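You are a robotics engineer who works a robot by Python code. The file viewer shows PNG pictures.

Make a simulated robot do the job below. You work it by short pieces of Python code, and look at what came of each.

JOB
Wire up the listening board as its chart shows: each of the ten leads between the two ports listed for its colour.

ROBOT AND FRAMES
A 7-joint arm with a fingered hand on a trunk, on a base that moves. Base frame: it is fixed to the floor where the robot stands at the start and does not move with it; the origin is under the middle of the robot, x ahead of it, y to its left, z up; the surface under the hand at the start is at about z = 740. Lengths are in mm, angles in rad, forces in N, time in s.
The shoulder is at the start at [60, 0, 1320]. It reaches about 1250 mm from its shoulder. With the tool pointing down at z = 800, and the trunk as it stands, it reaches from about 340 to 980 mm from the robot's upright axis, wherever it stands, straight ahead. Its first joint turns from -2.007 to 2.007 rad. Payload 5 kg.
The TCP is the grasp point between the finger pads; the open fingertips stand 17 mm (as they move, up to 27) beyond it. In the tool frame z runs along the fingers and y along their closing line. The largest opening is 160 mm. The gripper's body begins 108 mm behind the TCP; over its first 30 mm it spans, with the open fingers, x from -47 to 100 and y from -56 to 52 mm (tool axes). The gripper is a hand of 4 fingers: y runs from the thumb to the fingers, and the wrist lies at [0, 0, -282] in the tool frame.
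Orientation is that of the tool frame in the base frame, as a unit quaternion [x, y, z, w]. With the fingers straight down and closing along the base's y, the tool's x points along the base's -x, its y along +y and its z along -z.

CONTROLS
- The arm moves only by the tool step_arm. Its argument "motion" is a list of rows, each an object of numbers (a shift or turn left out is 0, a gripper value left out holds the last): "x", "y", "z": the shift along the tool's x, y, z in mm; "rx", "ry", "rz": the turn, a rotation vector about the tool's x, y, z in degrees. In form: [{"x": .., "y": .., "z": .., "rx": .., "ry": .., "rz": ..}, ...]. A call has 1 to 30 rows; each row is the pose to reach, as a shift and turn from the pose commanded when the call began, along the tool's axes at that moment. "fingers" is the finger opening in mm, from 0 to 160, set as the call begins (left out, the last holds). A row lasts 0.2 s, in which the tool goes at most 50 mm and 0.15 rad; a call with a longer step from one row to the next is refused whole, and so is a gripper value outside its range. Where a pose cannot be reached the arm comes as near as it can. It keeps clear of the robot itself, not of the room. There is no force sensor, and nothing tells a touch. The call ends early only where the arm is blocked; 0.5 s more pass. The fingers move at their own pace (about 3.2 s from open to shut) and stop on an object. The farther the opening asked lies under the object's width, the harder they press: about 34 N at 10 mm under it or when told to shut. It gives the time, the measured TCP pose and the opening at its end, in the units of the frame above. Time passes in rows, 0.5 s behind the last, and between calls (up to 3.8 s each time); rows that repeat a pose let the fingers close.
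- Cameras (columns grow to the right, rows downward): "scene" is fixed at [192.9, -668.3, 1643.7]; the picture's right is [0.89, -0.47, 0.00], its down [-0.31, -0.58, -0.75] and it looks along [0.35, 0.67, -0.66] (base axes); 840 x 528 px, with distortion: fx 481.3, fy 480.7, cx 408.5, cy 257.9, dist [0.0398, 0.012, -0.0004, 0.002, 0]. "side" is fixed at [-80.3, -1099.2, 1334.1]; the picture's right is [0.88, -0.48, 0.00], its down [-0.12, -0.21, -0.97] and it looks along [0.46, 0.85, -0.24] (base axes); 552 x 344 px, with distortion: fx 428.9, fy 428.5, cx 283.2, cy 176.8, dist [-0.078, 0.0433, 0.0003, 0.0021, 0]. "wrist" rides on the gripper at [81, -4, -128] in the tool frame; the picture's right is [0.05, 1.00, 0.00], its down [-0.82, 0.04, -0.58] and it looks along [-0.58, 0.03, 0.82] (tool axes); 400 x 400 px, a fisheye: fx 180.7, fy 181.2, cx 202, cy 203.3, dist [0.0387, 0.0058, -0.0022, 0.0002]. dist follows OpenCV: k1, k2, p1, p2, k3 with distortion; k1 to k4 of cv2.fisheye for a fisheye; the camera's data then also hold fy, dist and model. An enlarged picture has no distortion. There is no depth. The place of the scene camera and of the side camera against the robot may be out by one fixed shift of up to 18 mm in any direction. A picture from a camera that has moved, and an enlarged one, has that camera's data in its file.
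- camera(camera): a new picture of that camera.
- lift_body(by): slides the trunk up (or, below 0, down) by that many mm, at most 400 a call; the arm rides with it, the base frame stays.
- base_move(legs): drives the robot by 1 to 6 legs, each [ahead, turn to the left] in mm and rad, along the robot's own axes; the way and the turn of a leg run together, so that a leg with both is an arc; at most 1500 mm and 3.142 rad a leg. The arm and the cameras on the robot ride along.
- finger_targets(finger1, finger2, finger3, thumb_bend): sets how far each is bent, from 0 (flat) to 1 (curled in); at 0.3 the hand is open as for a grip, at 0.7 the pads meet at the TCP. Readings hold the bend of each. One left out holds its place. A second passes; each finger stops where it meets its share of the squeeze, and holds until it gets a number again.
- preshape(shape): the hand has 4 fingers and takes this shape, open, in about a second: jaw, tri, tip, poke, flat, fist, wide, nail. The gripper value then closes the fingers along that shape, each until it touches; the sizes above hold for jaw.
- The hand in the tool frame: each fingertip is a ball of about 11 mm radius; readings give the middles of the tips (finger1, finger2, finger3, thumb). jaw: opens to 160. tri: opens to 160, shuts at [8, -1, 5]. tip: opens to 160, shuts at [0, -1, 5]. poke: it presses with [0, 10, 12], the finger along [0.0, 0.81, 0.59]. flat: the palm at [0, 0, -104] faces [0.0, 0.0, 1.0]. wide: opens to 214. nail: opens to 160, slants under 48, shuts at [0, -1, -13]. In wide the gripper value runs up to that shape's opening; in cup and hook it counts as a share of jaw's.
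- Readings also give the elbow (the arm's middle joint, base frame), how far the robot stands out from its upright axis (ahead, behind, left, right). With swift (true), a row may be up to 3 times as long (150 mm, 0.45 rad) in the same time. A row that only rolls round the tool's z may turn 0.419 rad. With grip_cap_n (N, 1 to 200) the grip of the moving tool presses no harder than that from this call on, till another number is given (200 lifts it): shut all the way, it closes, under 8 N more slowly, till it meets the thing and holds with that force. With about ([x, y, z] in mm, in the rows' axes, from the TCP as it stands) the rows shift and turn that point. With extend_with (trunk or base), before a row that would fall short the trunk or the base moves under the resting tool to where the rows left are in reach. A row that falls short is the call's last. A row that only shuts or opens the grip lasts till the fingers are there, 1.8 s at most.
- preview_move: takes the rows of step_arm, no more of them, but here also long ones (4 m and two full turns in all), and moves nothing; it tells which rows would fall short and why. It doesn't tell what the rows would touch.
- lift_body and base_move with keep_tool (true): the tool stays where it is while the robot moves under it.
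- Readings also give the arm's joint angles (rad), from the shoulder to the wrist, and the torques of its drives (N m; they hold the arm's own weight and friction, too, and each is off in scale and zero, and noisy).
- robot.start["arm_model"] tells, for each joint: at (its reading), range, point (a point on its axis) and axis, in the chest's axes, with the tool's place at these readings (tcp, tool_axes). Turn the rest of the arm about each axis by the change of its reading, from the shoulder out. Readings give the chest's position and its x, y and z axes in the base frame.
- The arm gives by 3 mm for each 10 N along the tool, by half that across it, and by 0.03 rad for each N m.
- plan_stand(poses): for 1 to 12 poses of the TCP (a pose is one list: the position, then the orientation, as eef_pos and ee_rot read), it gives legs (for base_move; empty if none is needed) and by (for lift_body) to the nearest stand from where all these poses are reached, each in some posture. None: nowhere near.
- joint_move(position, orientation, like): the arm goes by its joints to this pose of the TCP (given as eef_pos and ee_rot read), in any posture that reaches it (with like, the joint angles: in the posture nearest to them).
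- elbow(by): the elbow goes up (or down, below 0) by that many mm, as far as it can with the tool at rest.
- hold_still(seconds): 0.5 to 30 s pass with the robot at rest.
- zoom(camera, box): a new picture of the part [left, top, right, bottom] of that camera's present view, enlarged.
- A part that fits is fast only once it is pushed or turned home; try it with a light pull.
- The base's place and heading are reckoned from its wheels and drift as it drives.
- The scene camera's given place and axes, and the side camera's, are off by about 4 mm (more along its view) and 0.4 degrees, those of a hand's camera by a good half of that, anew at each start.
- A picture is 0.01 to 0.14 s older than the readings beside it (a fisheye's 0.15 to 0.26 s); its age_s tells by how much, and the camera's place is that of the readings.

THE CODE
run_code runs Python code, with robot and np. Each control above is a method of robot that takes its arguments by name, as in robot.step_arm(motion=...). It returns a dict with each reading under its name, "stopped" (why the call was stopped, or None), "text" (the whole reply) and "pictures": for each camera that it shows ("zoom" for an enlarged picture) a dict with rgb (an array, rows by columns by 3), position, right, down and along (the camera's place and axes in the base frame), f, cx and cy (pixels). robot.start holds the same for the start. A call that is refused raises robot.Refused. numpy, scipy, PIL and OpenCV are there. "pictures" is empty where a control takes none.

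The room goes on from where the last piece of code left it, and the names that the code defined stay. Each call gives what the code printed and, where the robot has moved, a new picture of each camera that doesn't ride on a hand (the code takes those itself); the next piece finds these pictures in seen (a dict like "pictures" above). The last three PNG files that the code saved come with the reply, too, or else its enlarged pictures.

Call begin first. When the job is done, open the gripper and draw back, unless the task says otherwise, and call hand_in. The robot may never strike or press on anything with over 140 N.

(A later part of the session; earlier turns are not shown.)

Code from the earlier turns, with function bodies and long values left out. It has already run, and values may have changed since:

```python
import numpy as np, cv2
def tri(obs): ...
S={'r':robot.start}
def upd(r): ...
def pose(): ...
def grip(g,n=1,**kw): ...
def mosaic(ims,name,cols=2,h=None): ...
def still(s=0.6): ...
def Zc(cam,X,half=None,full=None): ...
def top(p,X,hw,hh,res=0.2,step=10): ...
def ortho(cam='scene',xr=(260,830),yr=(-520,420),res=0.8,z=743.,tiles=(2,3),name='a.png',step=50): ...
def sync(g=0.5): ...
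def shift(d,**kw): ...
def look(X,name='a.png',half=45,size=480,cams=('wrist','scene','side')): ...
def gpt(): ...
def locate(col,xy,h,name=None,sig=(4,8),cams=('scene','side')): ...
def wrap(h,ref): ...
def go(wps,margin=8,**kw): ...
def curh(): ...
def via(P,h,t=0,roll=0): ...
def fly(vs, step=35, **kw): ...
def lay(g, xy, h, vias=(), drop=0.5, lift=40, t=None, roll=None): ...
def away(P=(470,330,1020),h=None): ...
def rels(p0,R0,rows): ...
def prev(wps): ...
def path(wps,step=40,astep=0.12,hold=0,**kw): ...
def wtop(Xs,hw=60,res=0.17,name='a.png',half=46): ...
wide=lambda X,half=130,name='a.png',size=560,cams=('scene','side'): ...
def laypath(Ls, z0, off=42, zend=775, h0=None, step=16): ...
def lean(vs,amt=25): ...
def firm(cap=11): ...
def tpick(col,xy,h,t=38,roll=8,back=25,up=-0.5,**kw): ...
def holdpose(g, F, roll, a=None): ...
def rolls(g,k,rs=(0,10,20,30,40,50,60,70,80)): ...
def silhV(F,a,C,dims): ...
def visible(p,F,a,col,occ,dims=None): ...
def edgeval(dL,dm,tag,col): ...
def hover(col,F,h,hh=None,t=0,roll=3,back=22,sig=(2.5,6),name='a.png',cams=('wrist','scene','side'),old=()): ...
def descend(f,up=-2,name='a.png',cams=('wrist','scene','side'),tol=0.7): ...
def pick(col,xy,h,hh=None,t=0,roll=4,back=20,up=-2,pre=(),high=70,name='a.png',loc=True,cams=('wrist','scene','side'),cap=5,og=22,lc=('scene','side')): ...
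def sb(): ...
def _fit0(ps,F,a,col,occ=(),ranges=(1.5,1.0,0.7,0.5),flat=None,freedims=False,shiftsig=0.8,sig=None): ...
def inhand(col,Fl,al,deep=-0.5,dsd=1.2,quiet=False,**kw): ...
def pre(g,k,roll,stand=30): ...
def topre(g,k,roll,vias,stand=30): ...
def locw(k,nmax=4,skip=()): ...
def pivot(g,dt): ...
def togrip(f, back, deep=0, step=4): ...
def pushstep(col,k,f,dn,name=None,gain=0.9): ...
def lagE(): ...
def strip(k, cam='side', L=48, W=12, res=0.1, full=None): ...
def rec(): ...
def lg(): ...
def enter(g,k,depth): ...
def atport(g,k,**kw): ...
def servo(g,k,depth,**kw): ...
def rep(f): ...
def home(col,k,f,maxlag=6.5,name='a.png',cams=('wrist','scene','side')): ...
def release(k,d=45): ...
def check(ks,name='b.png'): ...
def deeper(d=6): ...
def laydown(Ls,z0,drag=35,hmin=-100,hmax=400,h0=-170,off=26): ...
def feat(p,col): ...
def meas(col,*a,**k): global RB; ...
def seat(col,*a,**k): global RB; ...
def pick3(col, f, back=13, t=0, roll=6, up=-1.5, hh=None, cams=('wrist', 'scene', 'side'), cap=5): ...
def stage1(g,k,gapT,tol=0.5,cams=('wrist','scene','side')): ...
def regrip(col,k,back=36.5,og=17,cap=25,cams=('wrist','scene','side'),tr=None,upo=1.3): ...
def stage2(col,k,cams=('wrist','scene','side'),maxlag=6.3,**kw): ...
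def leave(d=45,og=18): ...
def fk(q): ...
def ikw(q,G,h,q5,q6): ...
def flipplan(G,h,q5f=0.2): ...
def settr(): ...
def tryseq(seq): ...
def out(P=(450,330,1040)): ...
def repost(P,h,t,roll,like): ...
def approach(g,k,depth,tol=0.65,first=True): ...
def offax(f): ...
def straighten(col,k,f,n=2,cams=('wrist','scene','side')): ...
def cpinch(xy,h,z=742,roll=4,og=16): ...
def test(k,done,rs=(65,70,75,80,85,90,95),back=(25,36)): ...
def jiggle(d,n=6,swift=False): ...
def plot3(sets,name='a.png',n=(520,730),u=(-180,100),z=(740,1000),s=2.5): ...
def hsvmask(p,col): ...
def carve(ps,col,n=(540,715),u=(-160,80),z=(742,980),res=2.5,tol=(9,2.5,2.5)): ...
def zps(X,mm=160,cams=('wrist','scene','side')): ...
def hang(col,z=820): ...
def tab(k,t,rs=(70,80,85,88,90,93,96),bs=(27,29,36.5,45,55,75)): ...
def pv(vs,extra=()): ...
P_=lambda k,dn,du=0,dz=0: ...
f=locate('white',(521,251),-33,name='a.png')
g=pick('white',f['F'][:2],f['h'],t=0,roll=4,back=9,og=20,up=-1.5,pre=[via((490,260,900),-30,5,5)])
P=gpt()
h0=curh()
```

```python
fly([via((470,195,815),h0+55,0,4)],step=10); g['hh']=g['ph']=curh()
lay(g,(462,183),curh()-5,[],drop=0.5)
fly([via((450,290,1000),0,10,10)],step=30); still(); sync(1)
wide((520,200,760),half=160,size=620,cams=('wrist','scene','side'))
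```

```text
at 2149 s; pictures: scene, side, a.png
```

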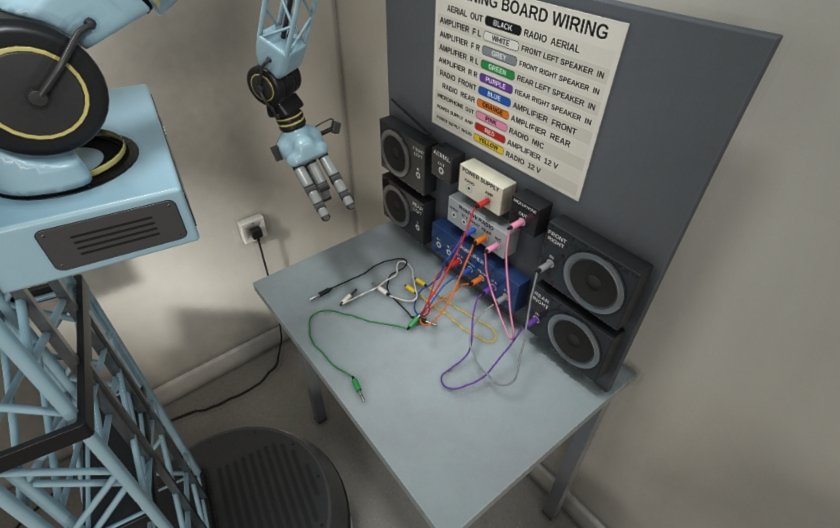

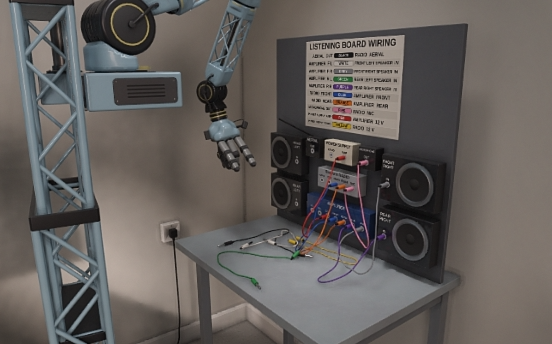

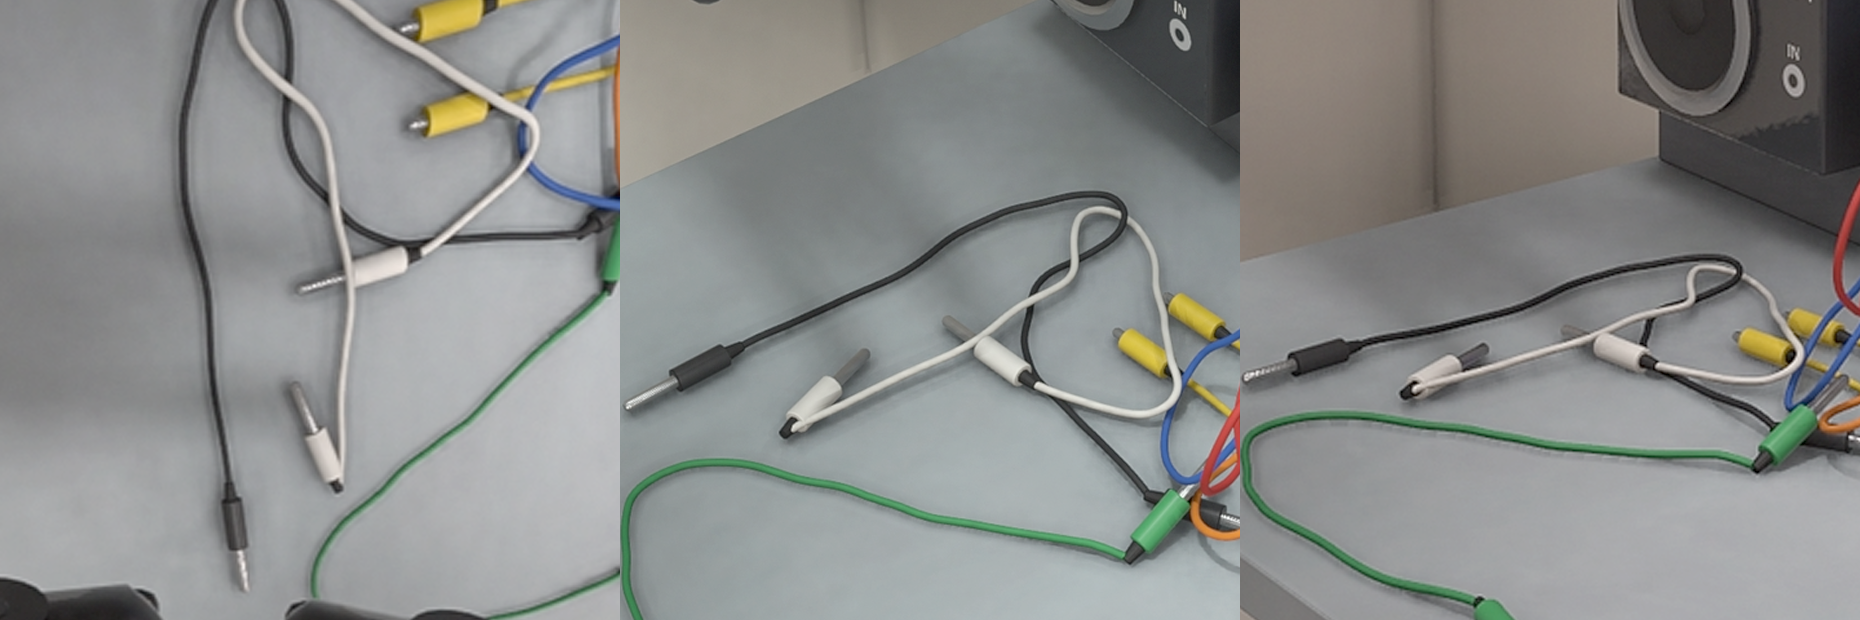

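```python
r=upd(robot.lift_body(by=80,keep_tool=True)); S['cmd']=pose(); still(); sync(1)
f=locate('black',(385,232),186,name='b.png'); print(f['F'],f['h'],f['q'])
g=pick('black',f['F'][:2],f['h'],hh=wrap(f['h']-180,0),t=0,roll=4,back=15,pre=[via((420,240,900),5,0,5)]); print(g['txt'],g['hh'],g['ph'])
```

```text
[389.2 227.8 746.1] -169.13445738017117 ['52/80', '68/78']
black F [389.1 227.6 746. ] h -169.1 e -0.0 q ['58/80', '69/78'] sh [] sd [0.2 0.2 0.1 0.5 0.2]
black F [389.1 227.6 746. ] h -168.7 e -0.0 q ['67/76', '58/80', '66/78'] sh [-0.5  1.3  0.3] sd [0.2 0.2 0.1 0.2 0.2]
descend  [1.3 0.  0.9] 71/75 [ 0.6 -0.9 -0.6] 70/75 [-0.4 -0.4 -0.8] 72/76
t 2162.1 [0.15, 0.74, 0.15, 0.59] [[109, -2], [12, -12], [109, -3], [-17, -14]]
inhand: back 15.2 deep 1.8 lat -0.4 tilt -0.7 yaw 0.0 q 42/53 21/29 29/43 F [389.4 228.8 757.5]
back 15.2 deep 1.8 lat -0.4 tilt -0.7 yaw 0.0 q 42/53 21/29 29/43 11.304339529757556 -168.69566047024244
at 2163 s; pictures: scene, side, b.png, a.png
```

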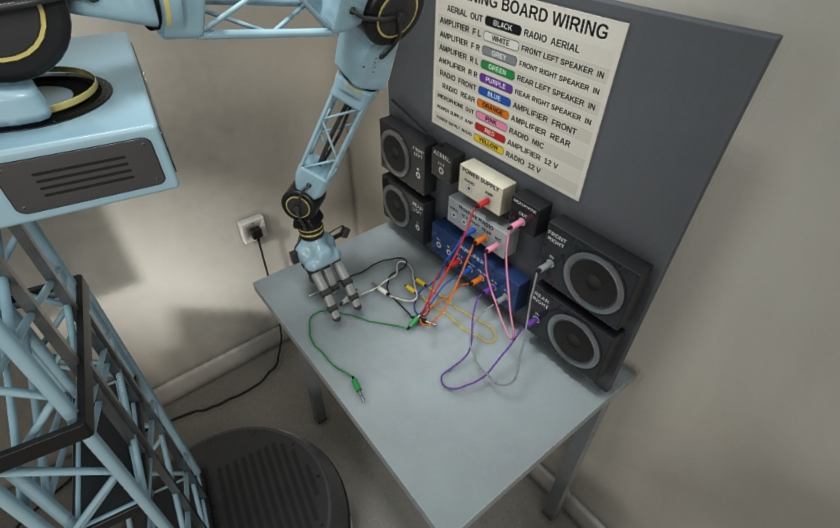

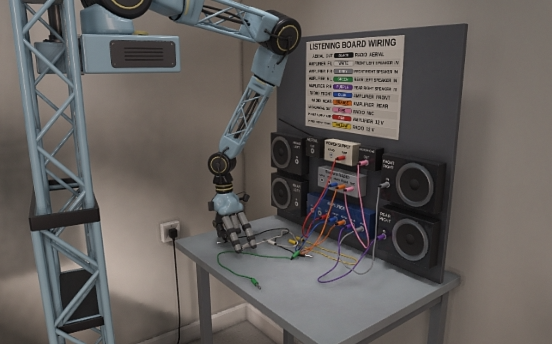

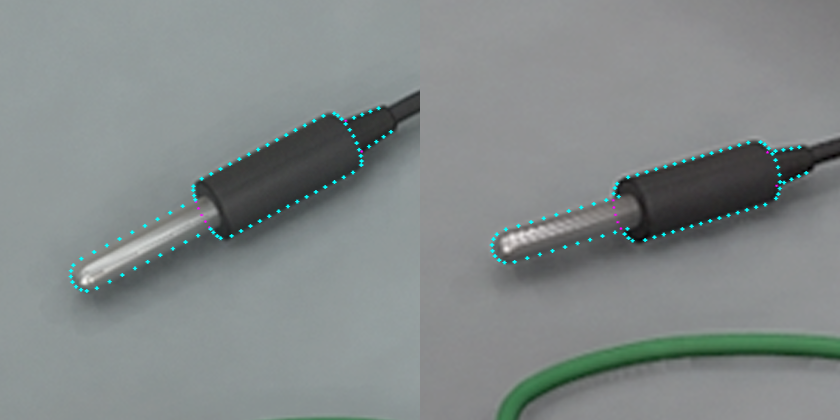

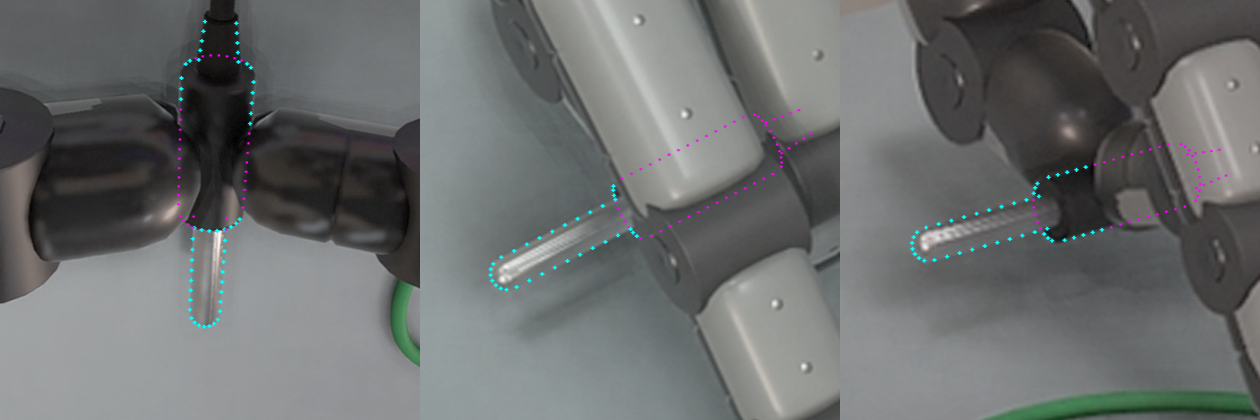

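```python
h0=curh()
fly([via((420,235,830),h0,0,4),via((470,230,960),h0,0,4),via((545,200,1070),h0,0,4),via((565,170,1130),h0,0,4)],step=18); still()
wide((590,170,830),half=170,size=620,cams=('wrist','scene','side'))
```

```text
at 2170 s; pictures: scene, side, a.png
```

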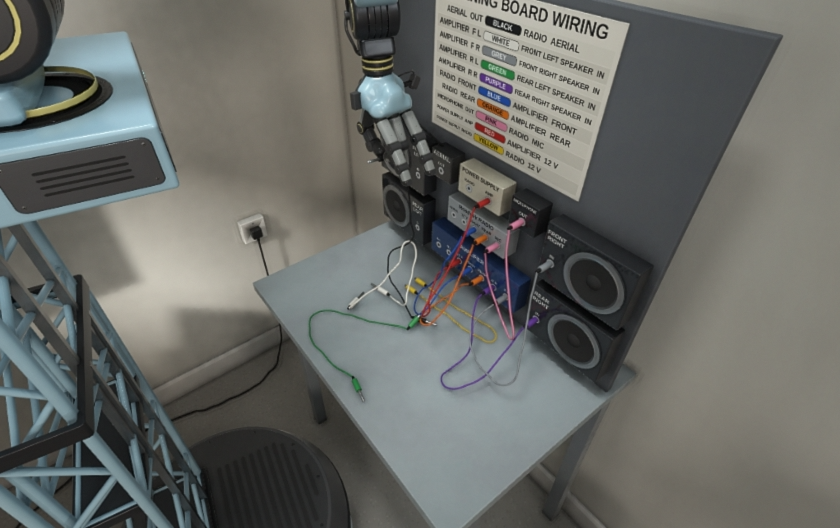

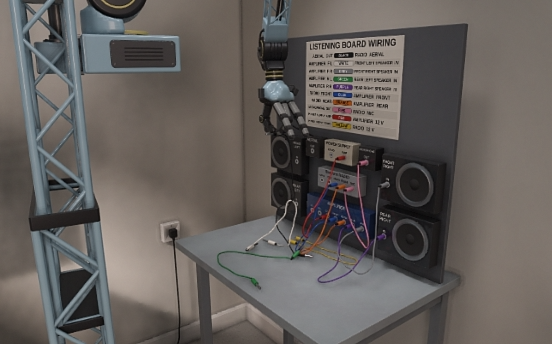

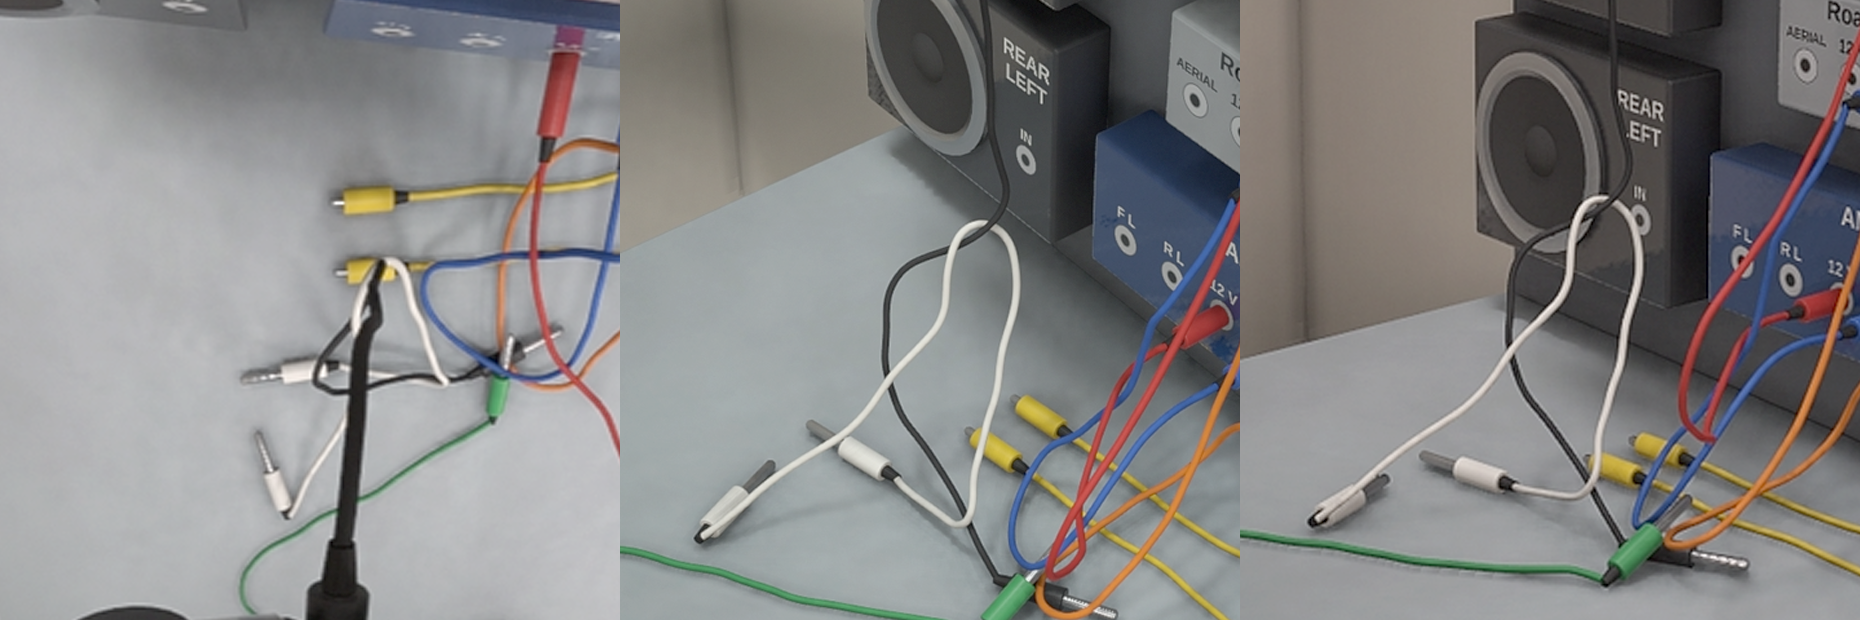

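```python
fly([via((560,170,1200),h0,0,4),via((555,180,1260),h0,0,4)],step=10); still()
wide((580,170,880),half=190,size=620,cams=('wrist','scene','side'))
```

```text
at 2175 s; pictures: scene, side, a.png
```

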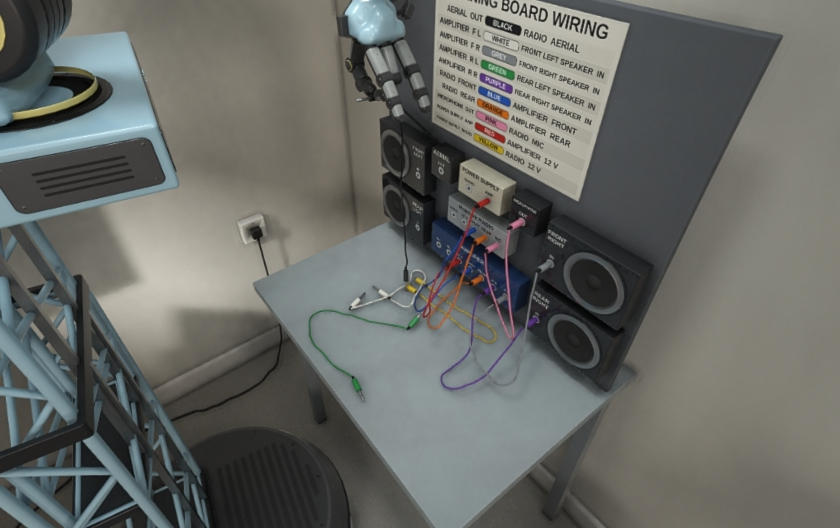

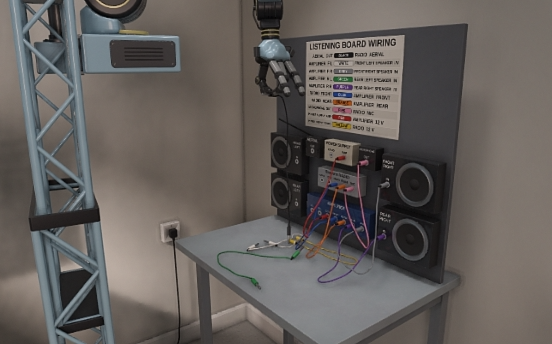

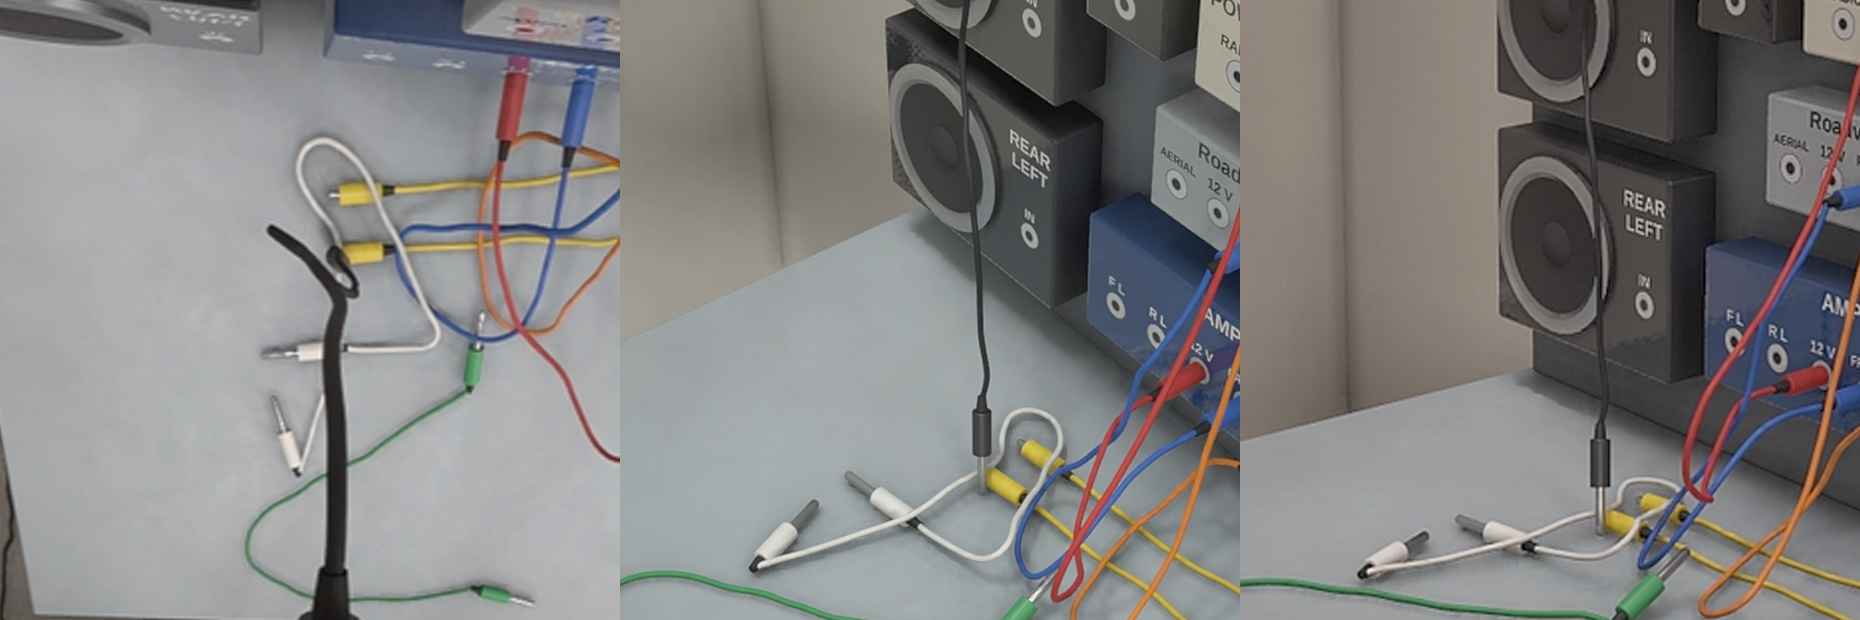

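```python
fly([via((550,180,1330),h0,0,4),via((470,60,1350),55,0,4),via((500,-155,1320),105,0,4)],step=18); upd(robot.hold_still(seconds=3)); sync(1)
ps=zps((495,-130,800),110,cams=('scene','side')); mosaic([p['rgb'][:, :] if p['rgb'].shape[1]==840 else cv2.resize(p['rgb'],(840,526)) for p in ps],'a.png',2); print(S['r']['joint angles'],[p['rgb'].shape for p in ps])
```

```text
[1.4, 0.78, 1.297, 2.328, 2.049, -0.831, -2.751] [(526, 840, 3), (347, 552, 3)]
at 2185 s; pictures: scene, side, a.png
```

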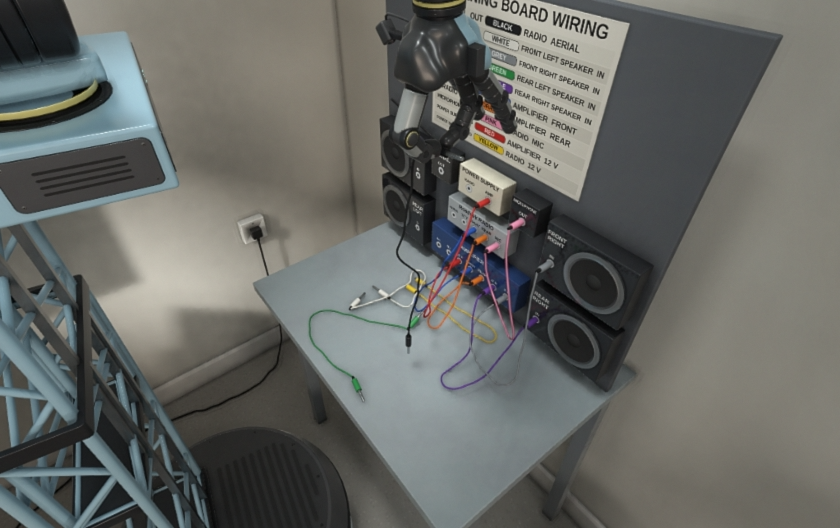

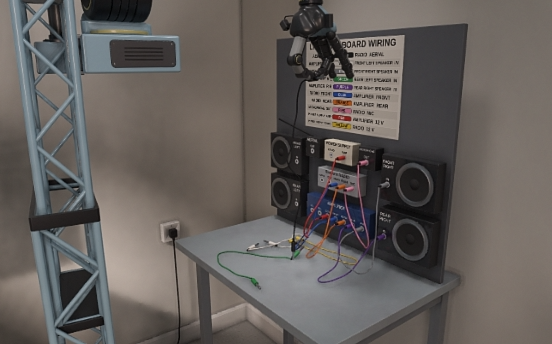

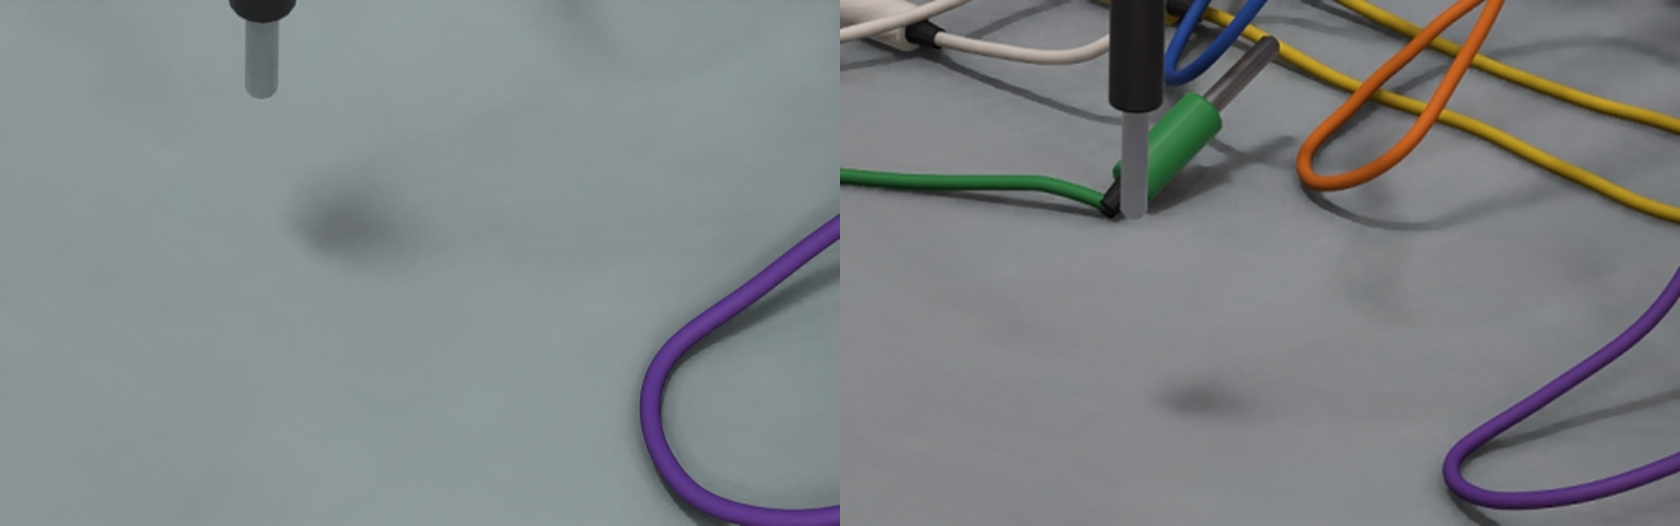

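```python
C,e=tri([(ps[0],np.array([261.,93])),(ps[1],np.array([193.,140]))]); print(C,e)
P0=gpt()+np.array([492,-160,741])-C; print(P0)
fly([via(P0+[0,0,25],105,0,4)],step=6); upd(robot.hold_still(seconds=1.5)); fly([via(P0,105,0,4)],step=6)
d=np.array([-0.2,0.98,0])
fly([via(P0+d*s+[0,0,z],105,0,4) for s,z in ((50,-9),(100,-30),(150,-70),(200,-145))],step=16); still(); print(gpt(),S['r']['joint angles'])
wide((470,-80,780),half=160,size=600)
```

```text
[491.9 -76.8 790.1] [0.5336463190787532, 0.5336463190789489]
[ 503.4 -238.6 1269.4]
[ 463.4  -42.6 1124.4] [0.965, 1.065, 0.906, 2.45, 1.33, -0.733, -1.969]
at 2197 s; pictures: scene, side, a.png
```

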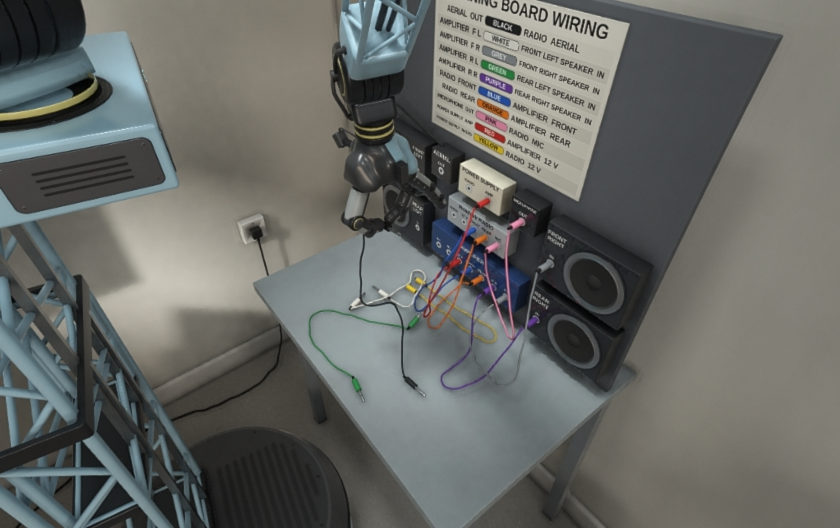

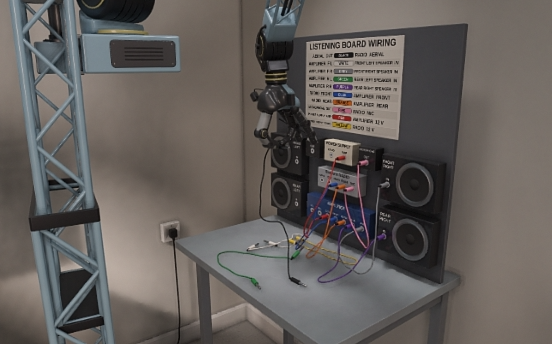

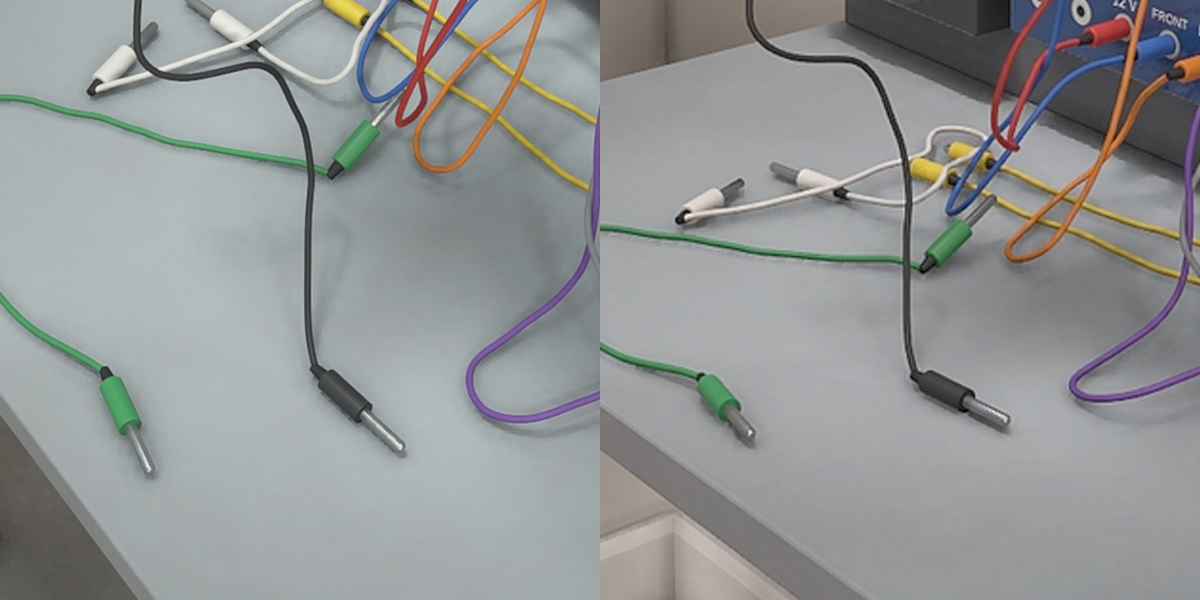

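```python
vs=lean([via((445,20,1030),105,0,4),via((405,15,950),105,0,4),via((390,-50,890),105,0,4),via((395,-130,835),105,0,4)])
fly(vs,step=18); still()
g['hh']=curh(); g['ph']=g['hh']+180
lay(g,(428,-240),285,[((412,-190,790),285)],drop=0.5); 
fly([via((450,-100,950),60,0,4),via((450,200,1040),0,10,10)],step=35); still(); sync(1); print(S['r']['joint angles'],S['r']['elbow'])
ortho(yr=(-450,470),name='a.png');
```

```text
[0.515, 1.833, 1.178, 2.3, 0.995, -1.686, 0.274] [496.8, -200.3, 1377.4]
at 2215 s; pictures: scene, side, a.png
```

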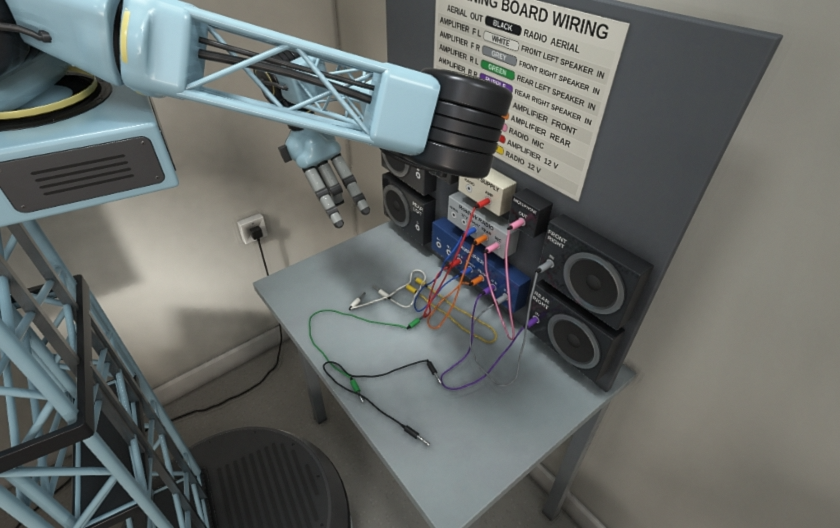

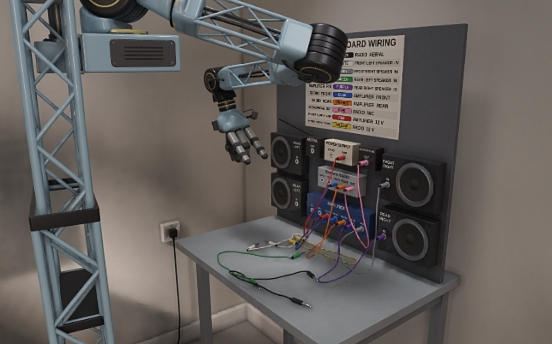

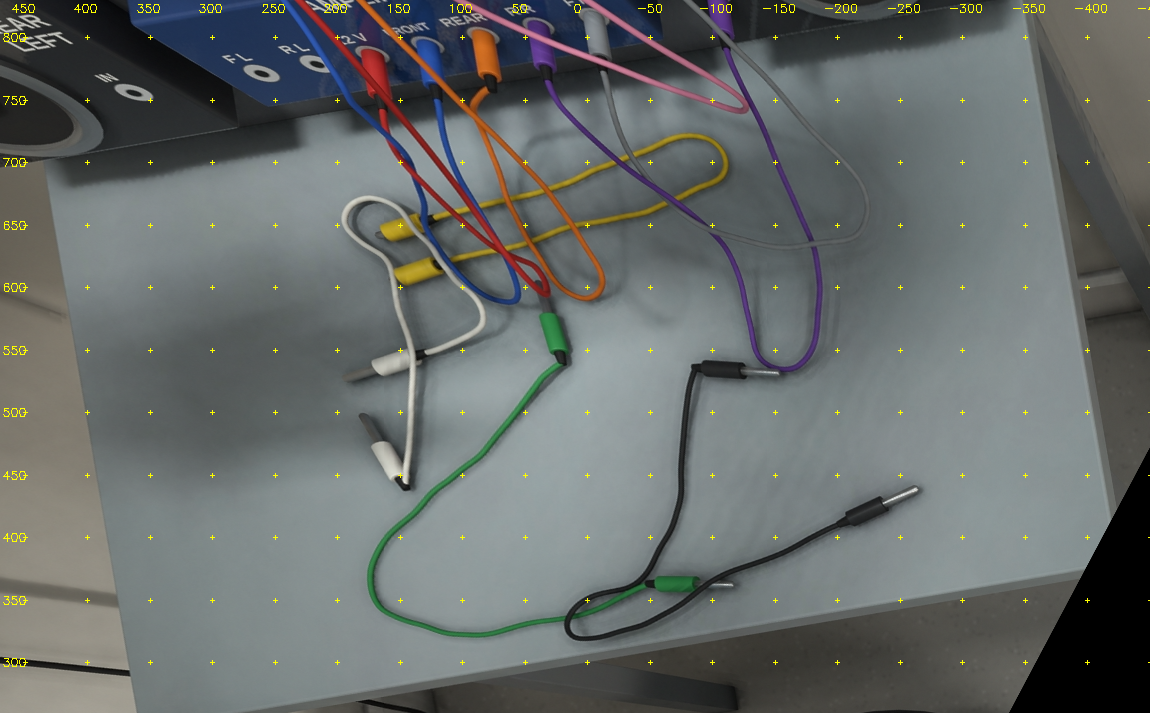

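```python
repost((480,60,1040),-10,25,8,like=[0,1.1,0,2.2,0.2,-0.9,0.3])
fly([via((400,-30,920),-50,0,4),via((345,-45,830),-69,0,4)],step=30); still(); sync(1); print(S['r']['joint angles'])
wide((340,-35,745),half=70,size=560,cams=('wrist','scene','side'))
ps=[Zc('wrist',np.array((335,-45,743.)),half=50)]; mosaic([top(ps[0],np.array((335,-45,743.)),60,60,0.2,20)],'b.png',1)
```

```text
(array([-0.4, -2.4, -0.4]), array([-0.2,  0.1, -0.1])) [523.9, -146.3, 1639.0] [0.361, 1.265, 0.63, 2.461, 0.731, -1.196, 0.909]
[0.888, 1.686, 0.497, 2.189, 0.757, -0.885, 1.299]
at 2223 s; pictures: scene, side, a.png, b.png
```

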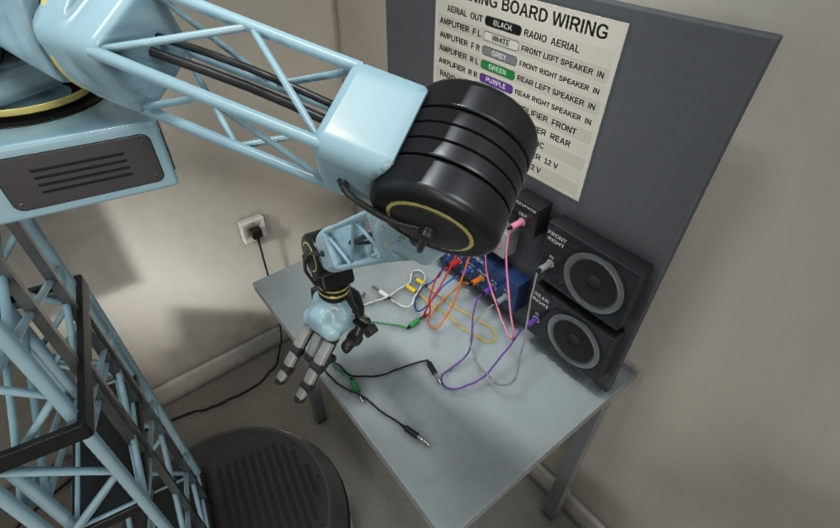

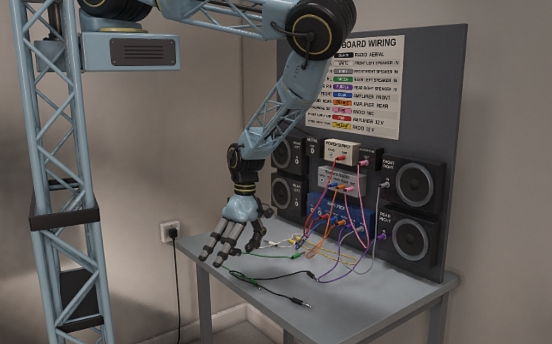

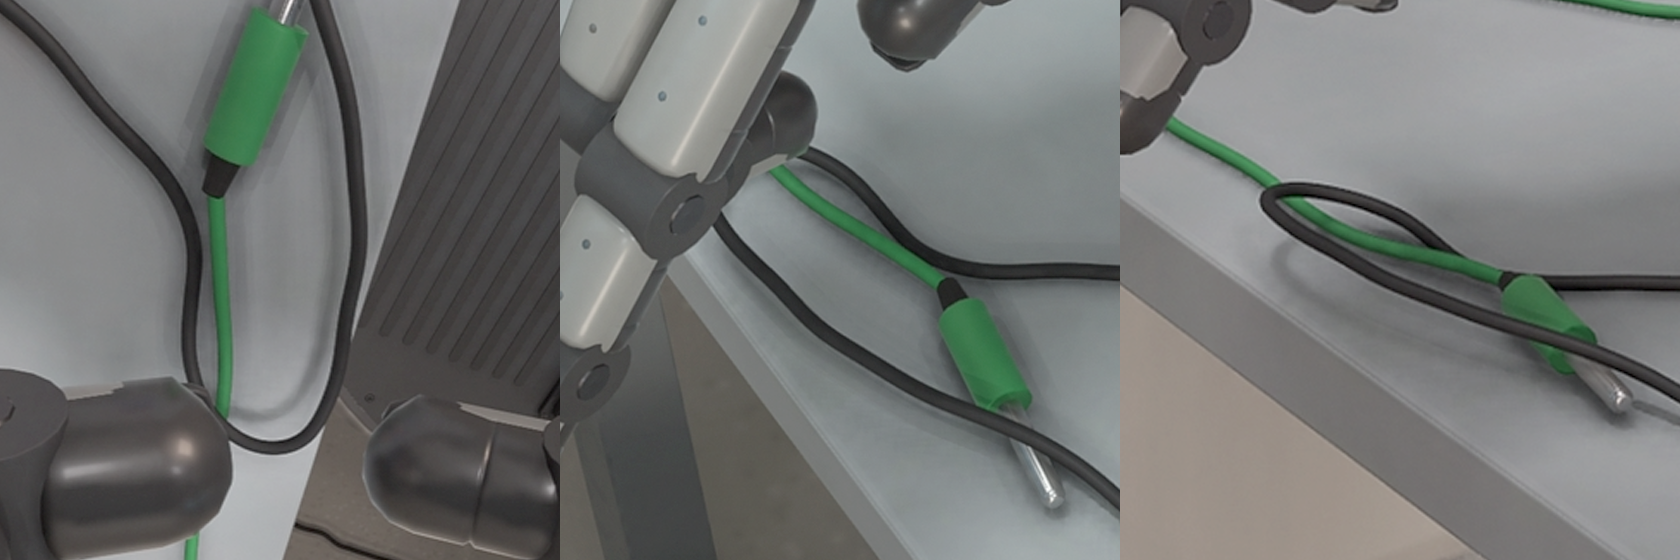

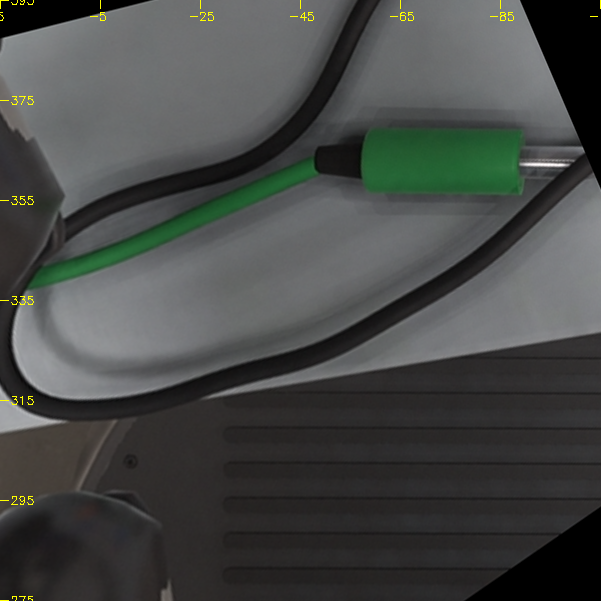

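```python
cpinch((328,-52),-65,z=751,og=18)
print(S['r']['fingertips'])
```

```text
t 2230.5 [0.1, 0.76, 0.09, 0.85] [[115, -7], [6, -11], [116, -7], [-14, -12]]
[[30.3, 120.1, -11.5], [0.0, 5.8, -11.2], [-29.8, 111.2, -3.0], [-0.2, -14.0, -12.4]]
at 2231 s; pictures: scene, side, b.png
```

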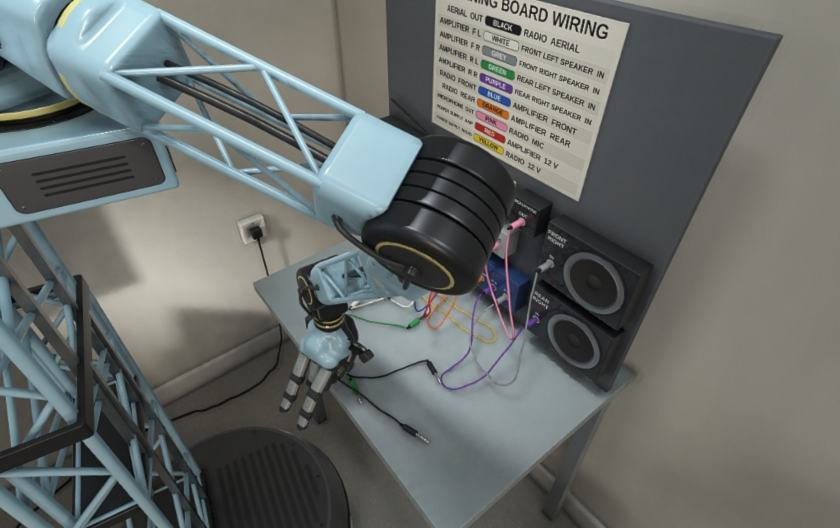

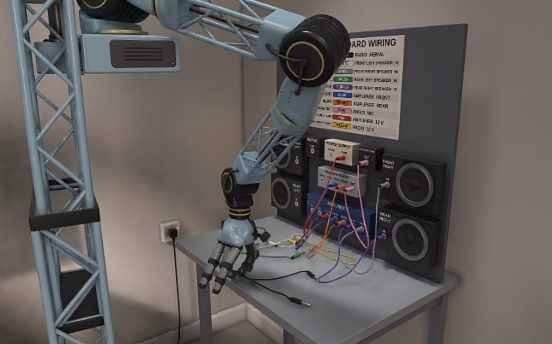

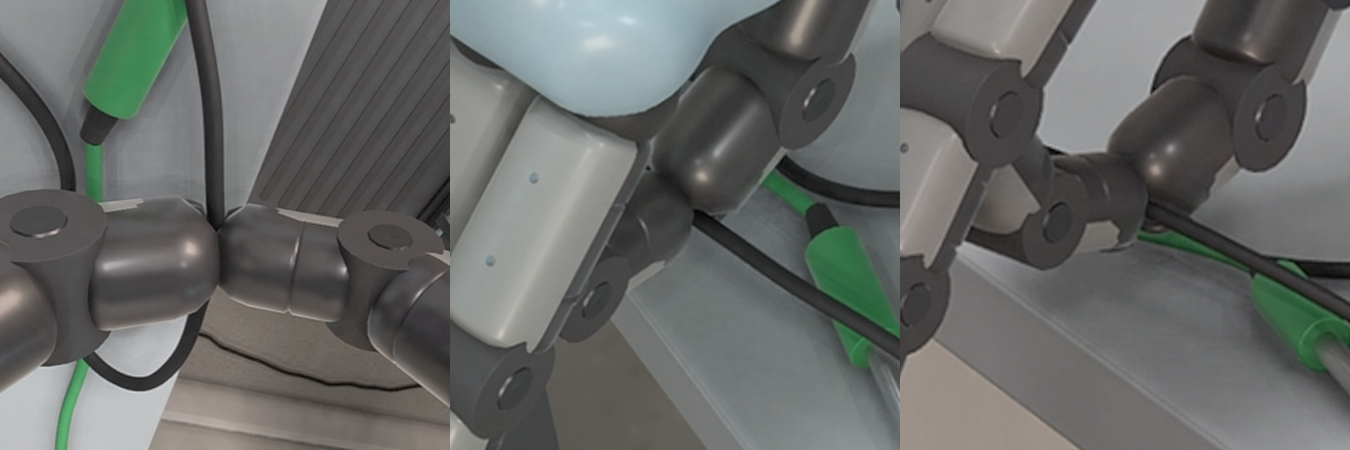

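```python
fly([via((335,-48,800),-68,0,4),via((390,-20,805),-85,0,4),via((425,-5,790),-92,0,4),via((425,-8,752),-92,0,4)],step=10); still()
grip(20,1,grip_cap_n=200); shift([0,0,45],step=12)
fly([via((450,60,950),-40,5,6),via((450,240,1040),0,10,10)],step=35); still(); sync(1); print(S['r']['joint angles'],S['r']['elbow'])
ortho(yr=(-450,470),name='a.png');
```

```text
[0.024, 1.234, 0.77, 2.246, 1.269, -0.993, 0.632] [541.1, 19.2, 1658.7]
at 2243 s; pictures: scene, side, a.png
```

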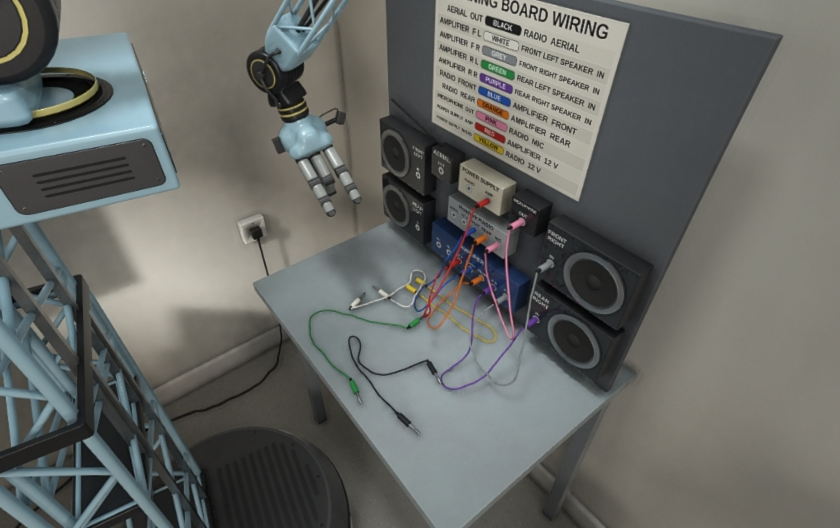

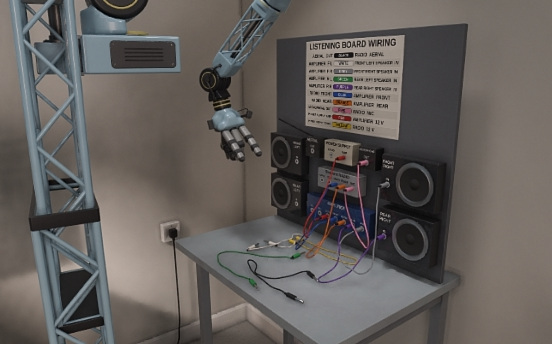

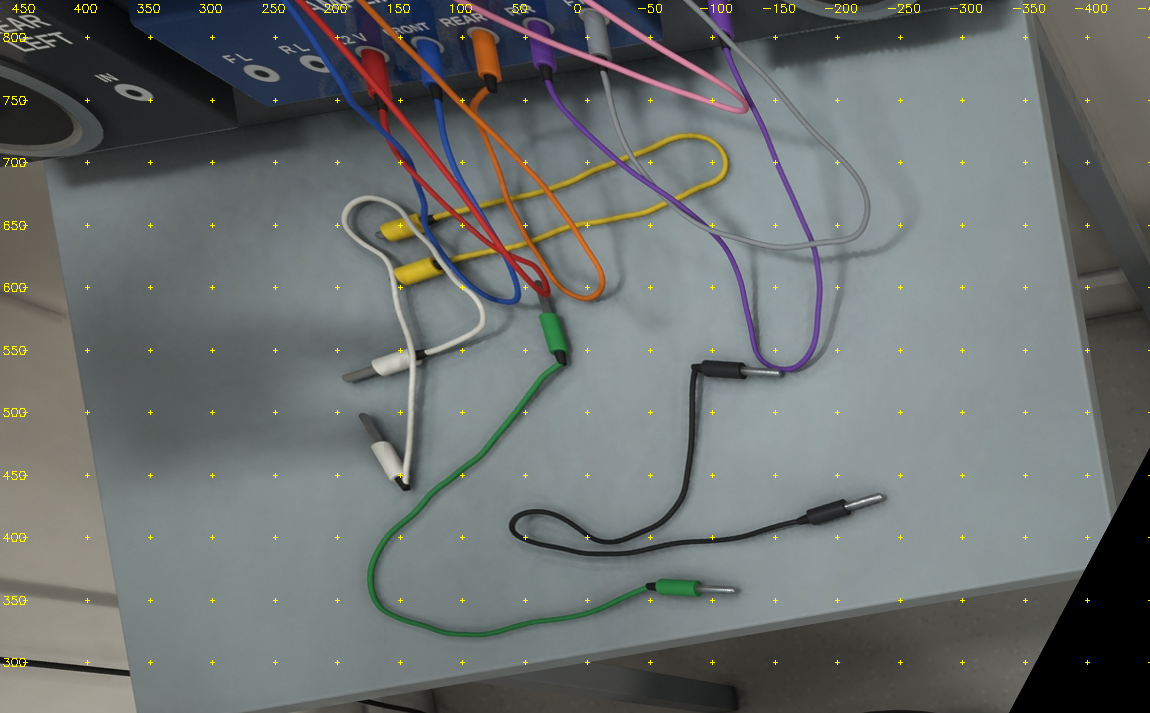

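```python
f=locate('white',(475,168),29,name='b.png'); print(f['F'],f['h'],f['q'])
g=pick('white',f['F'][:2],f['h'],t=0,roll=4,back=11,og=20,up=-1.5,pre=[via((460,190,900),25,0,5)]); print(g['txt'],g['hh'],g['ph'])
```

```text
[472.8 162.8 746.1] 30.32896436942137 ['55/80', '55/78']
white F [472.8 162.8 746.1] h 30.3 e -0.0 q ['55/80', '57/77'] sh [] sd [0.1 0.2 0.1 0.3 0.2]
white F [472.8 162.8 746.1] h 30.3 e 0.0 q ['63/78', '55/80', '57/77'] sh [ 0.6  1.3 -0.1] sd [0.1 0.2 0.1 0.1 0.1]
descend  [-0.2 -0.9 -1.6] 62/76 [ 0.2 -0.4 -0. ] 54/71
t 2253.1 [0.14, 0.74, 0.15, 0.59] [[111, -5], [12, -13], [110, -4], [-16, -14]]
inhand: back 10.8 deep 1.4 lat -0.7 tilt 0.3 yaw 0.1 q 42/51 14/28 18/30 F [472.2 162.  756.1]
back 10.8 deep 1.4 lat -0.7 tilt 0.3 yaw 0.1 q 42/51 14/28 18/30 30.331618668621317 30.331618668621317
at 2254 s; pictures: scene, side, b.png, a.png
```

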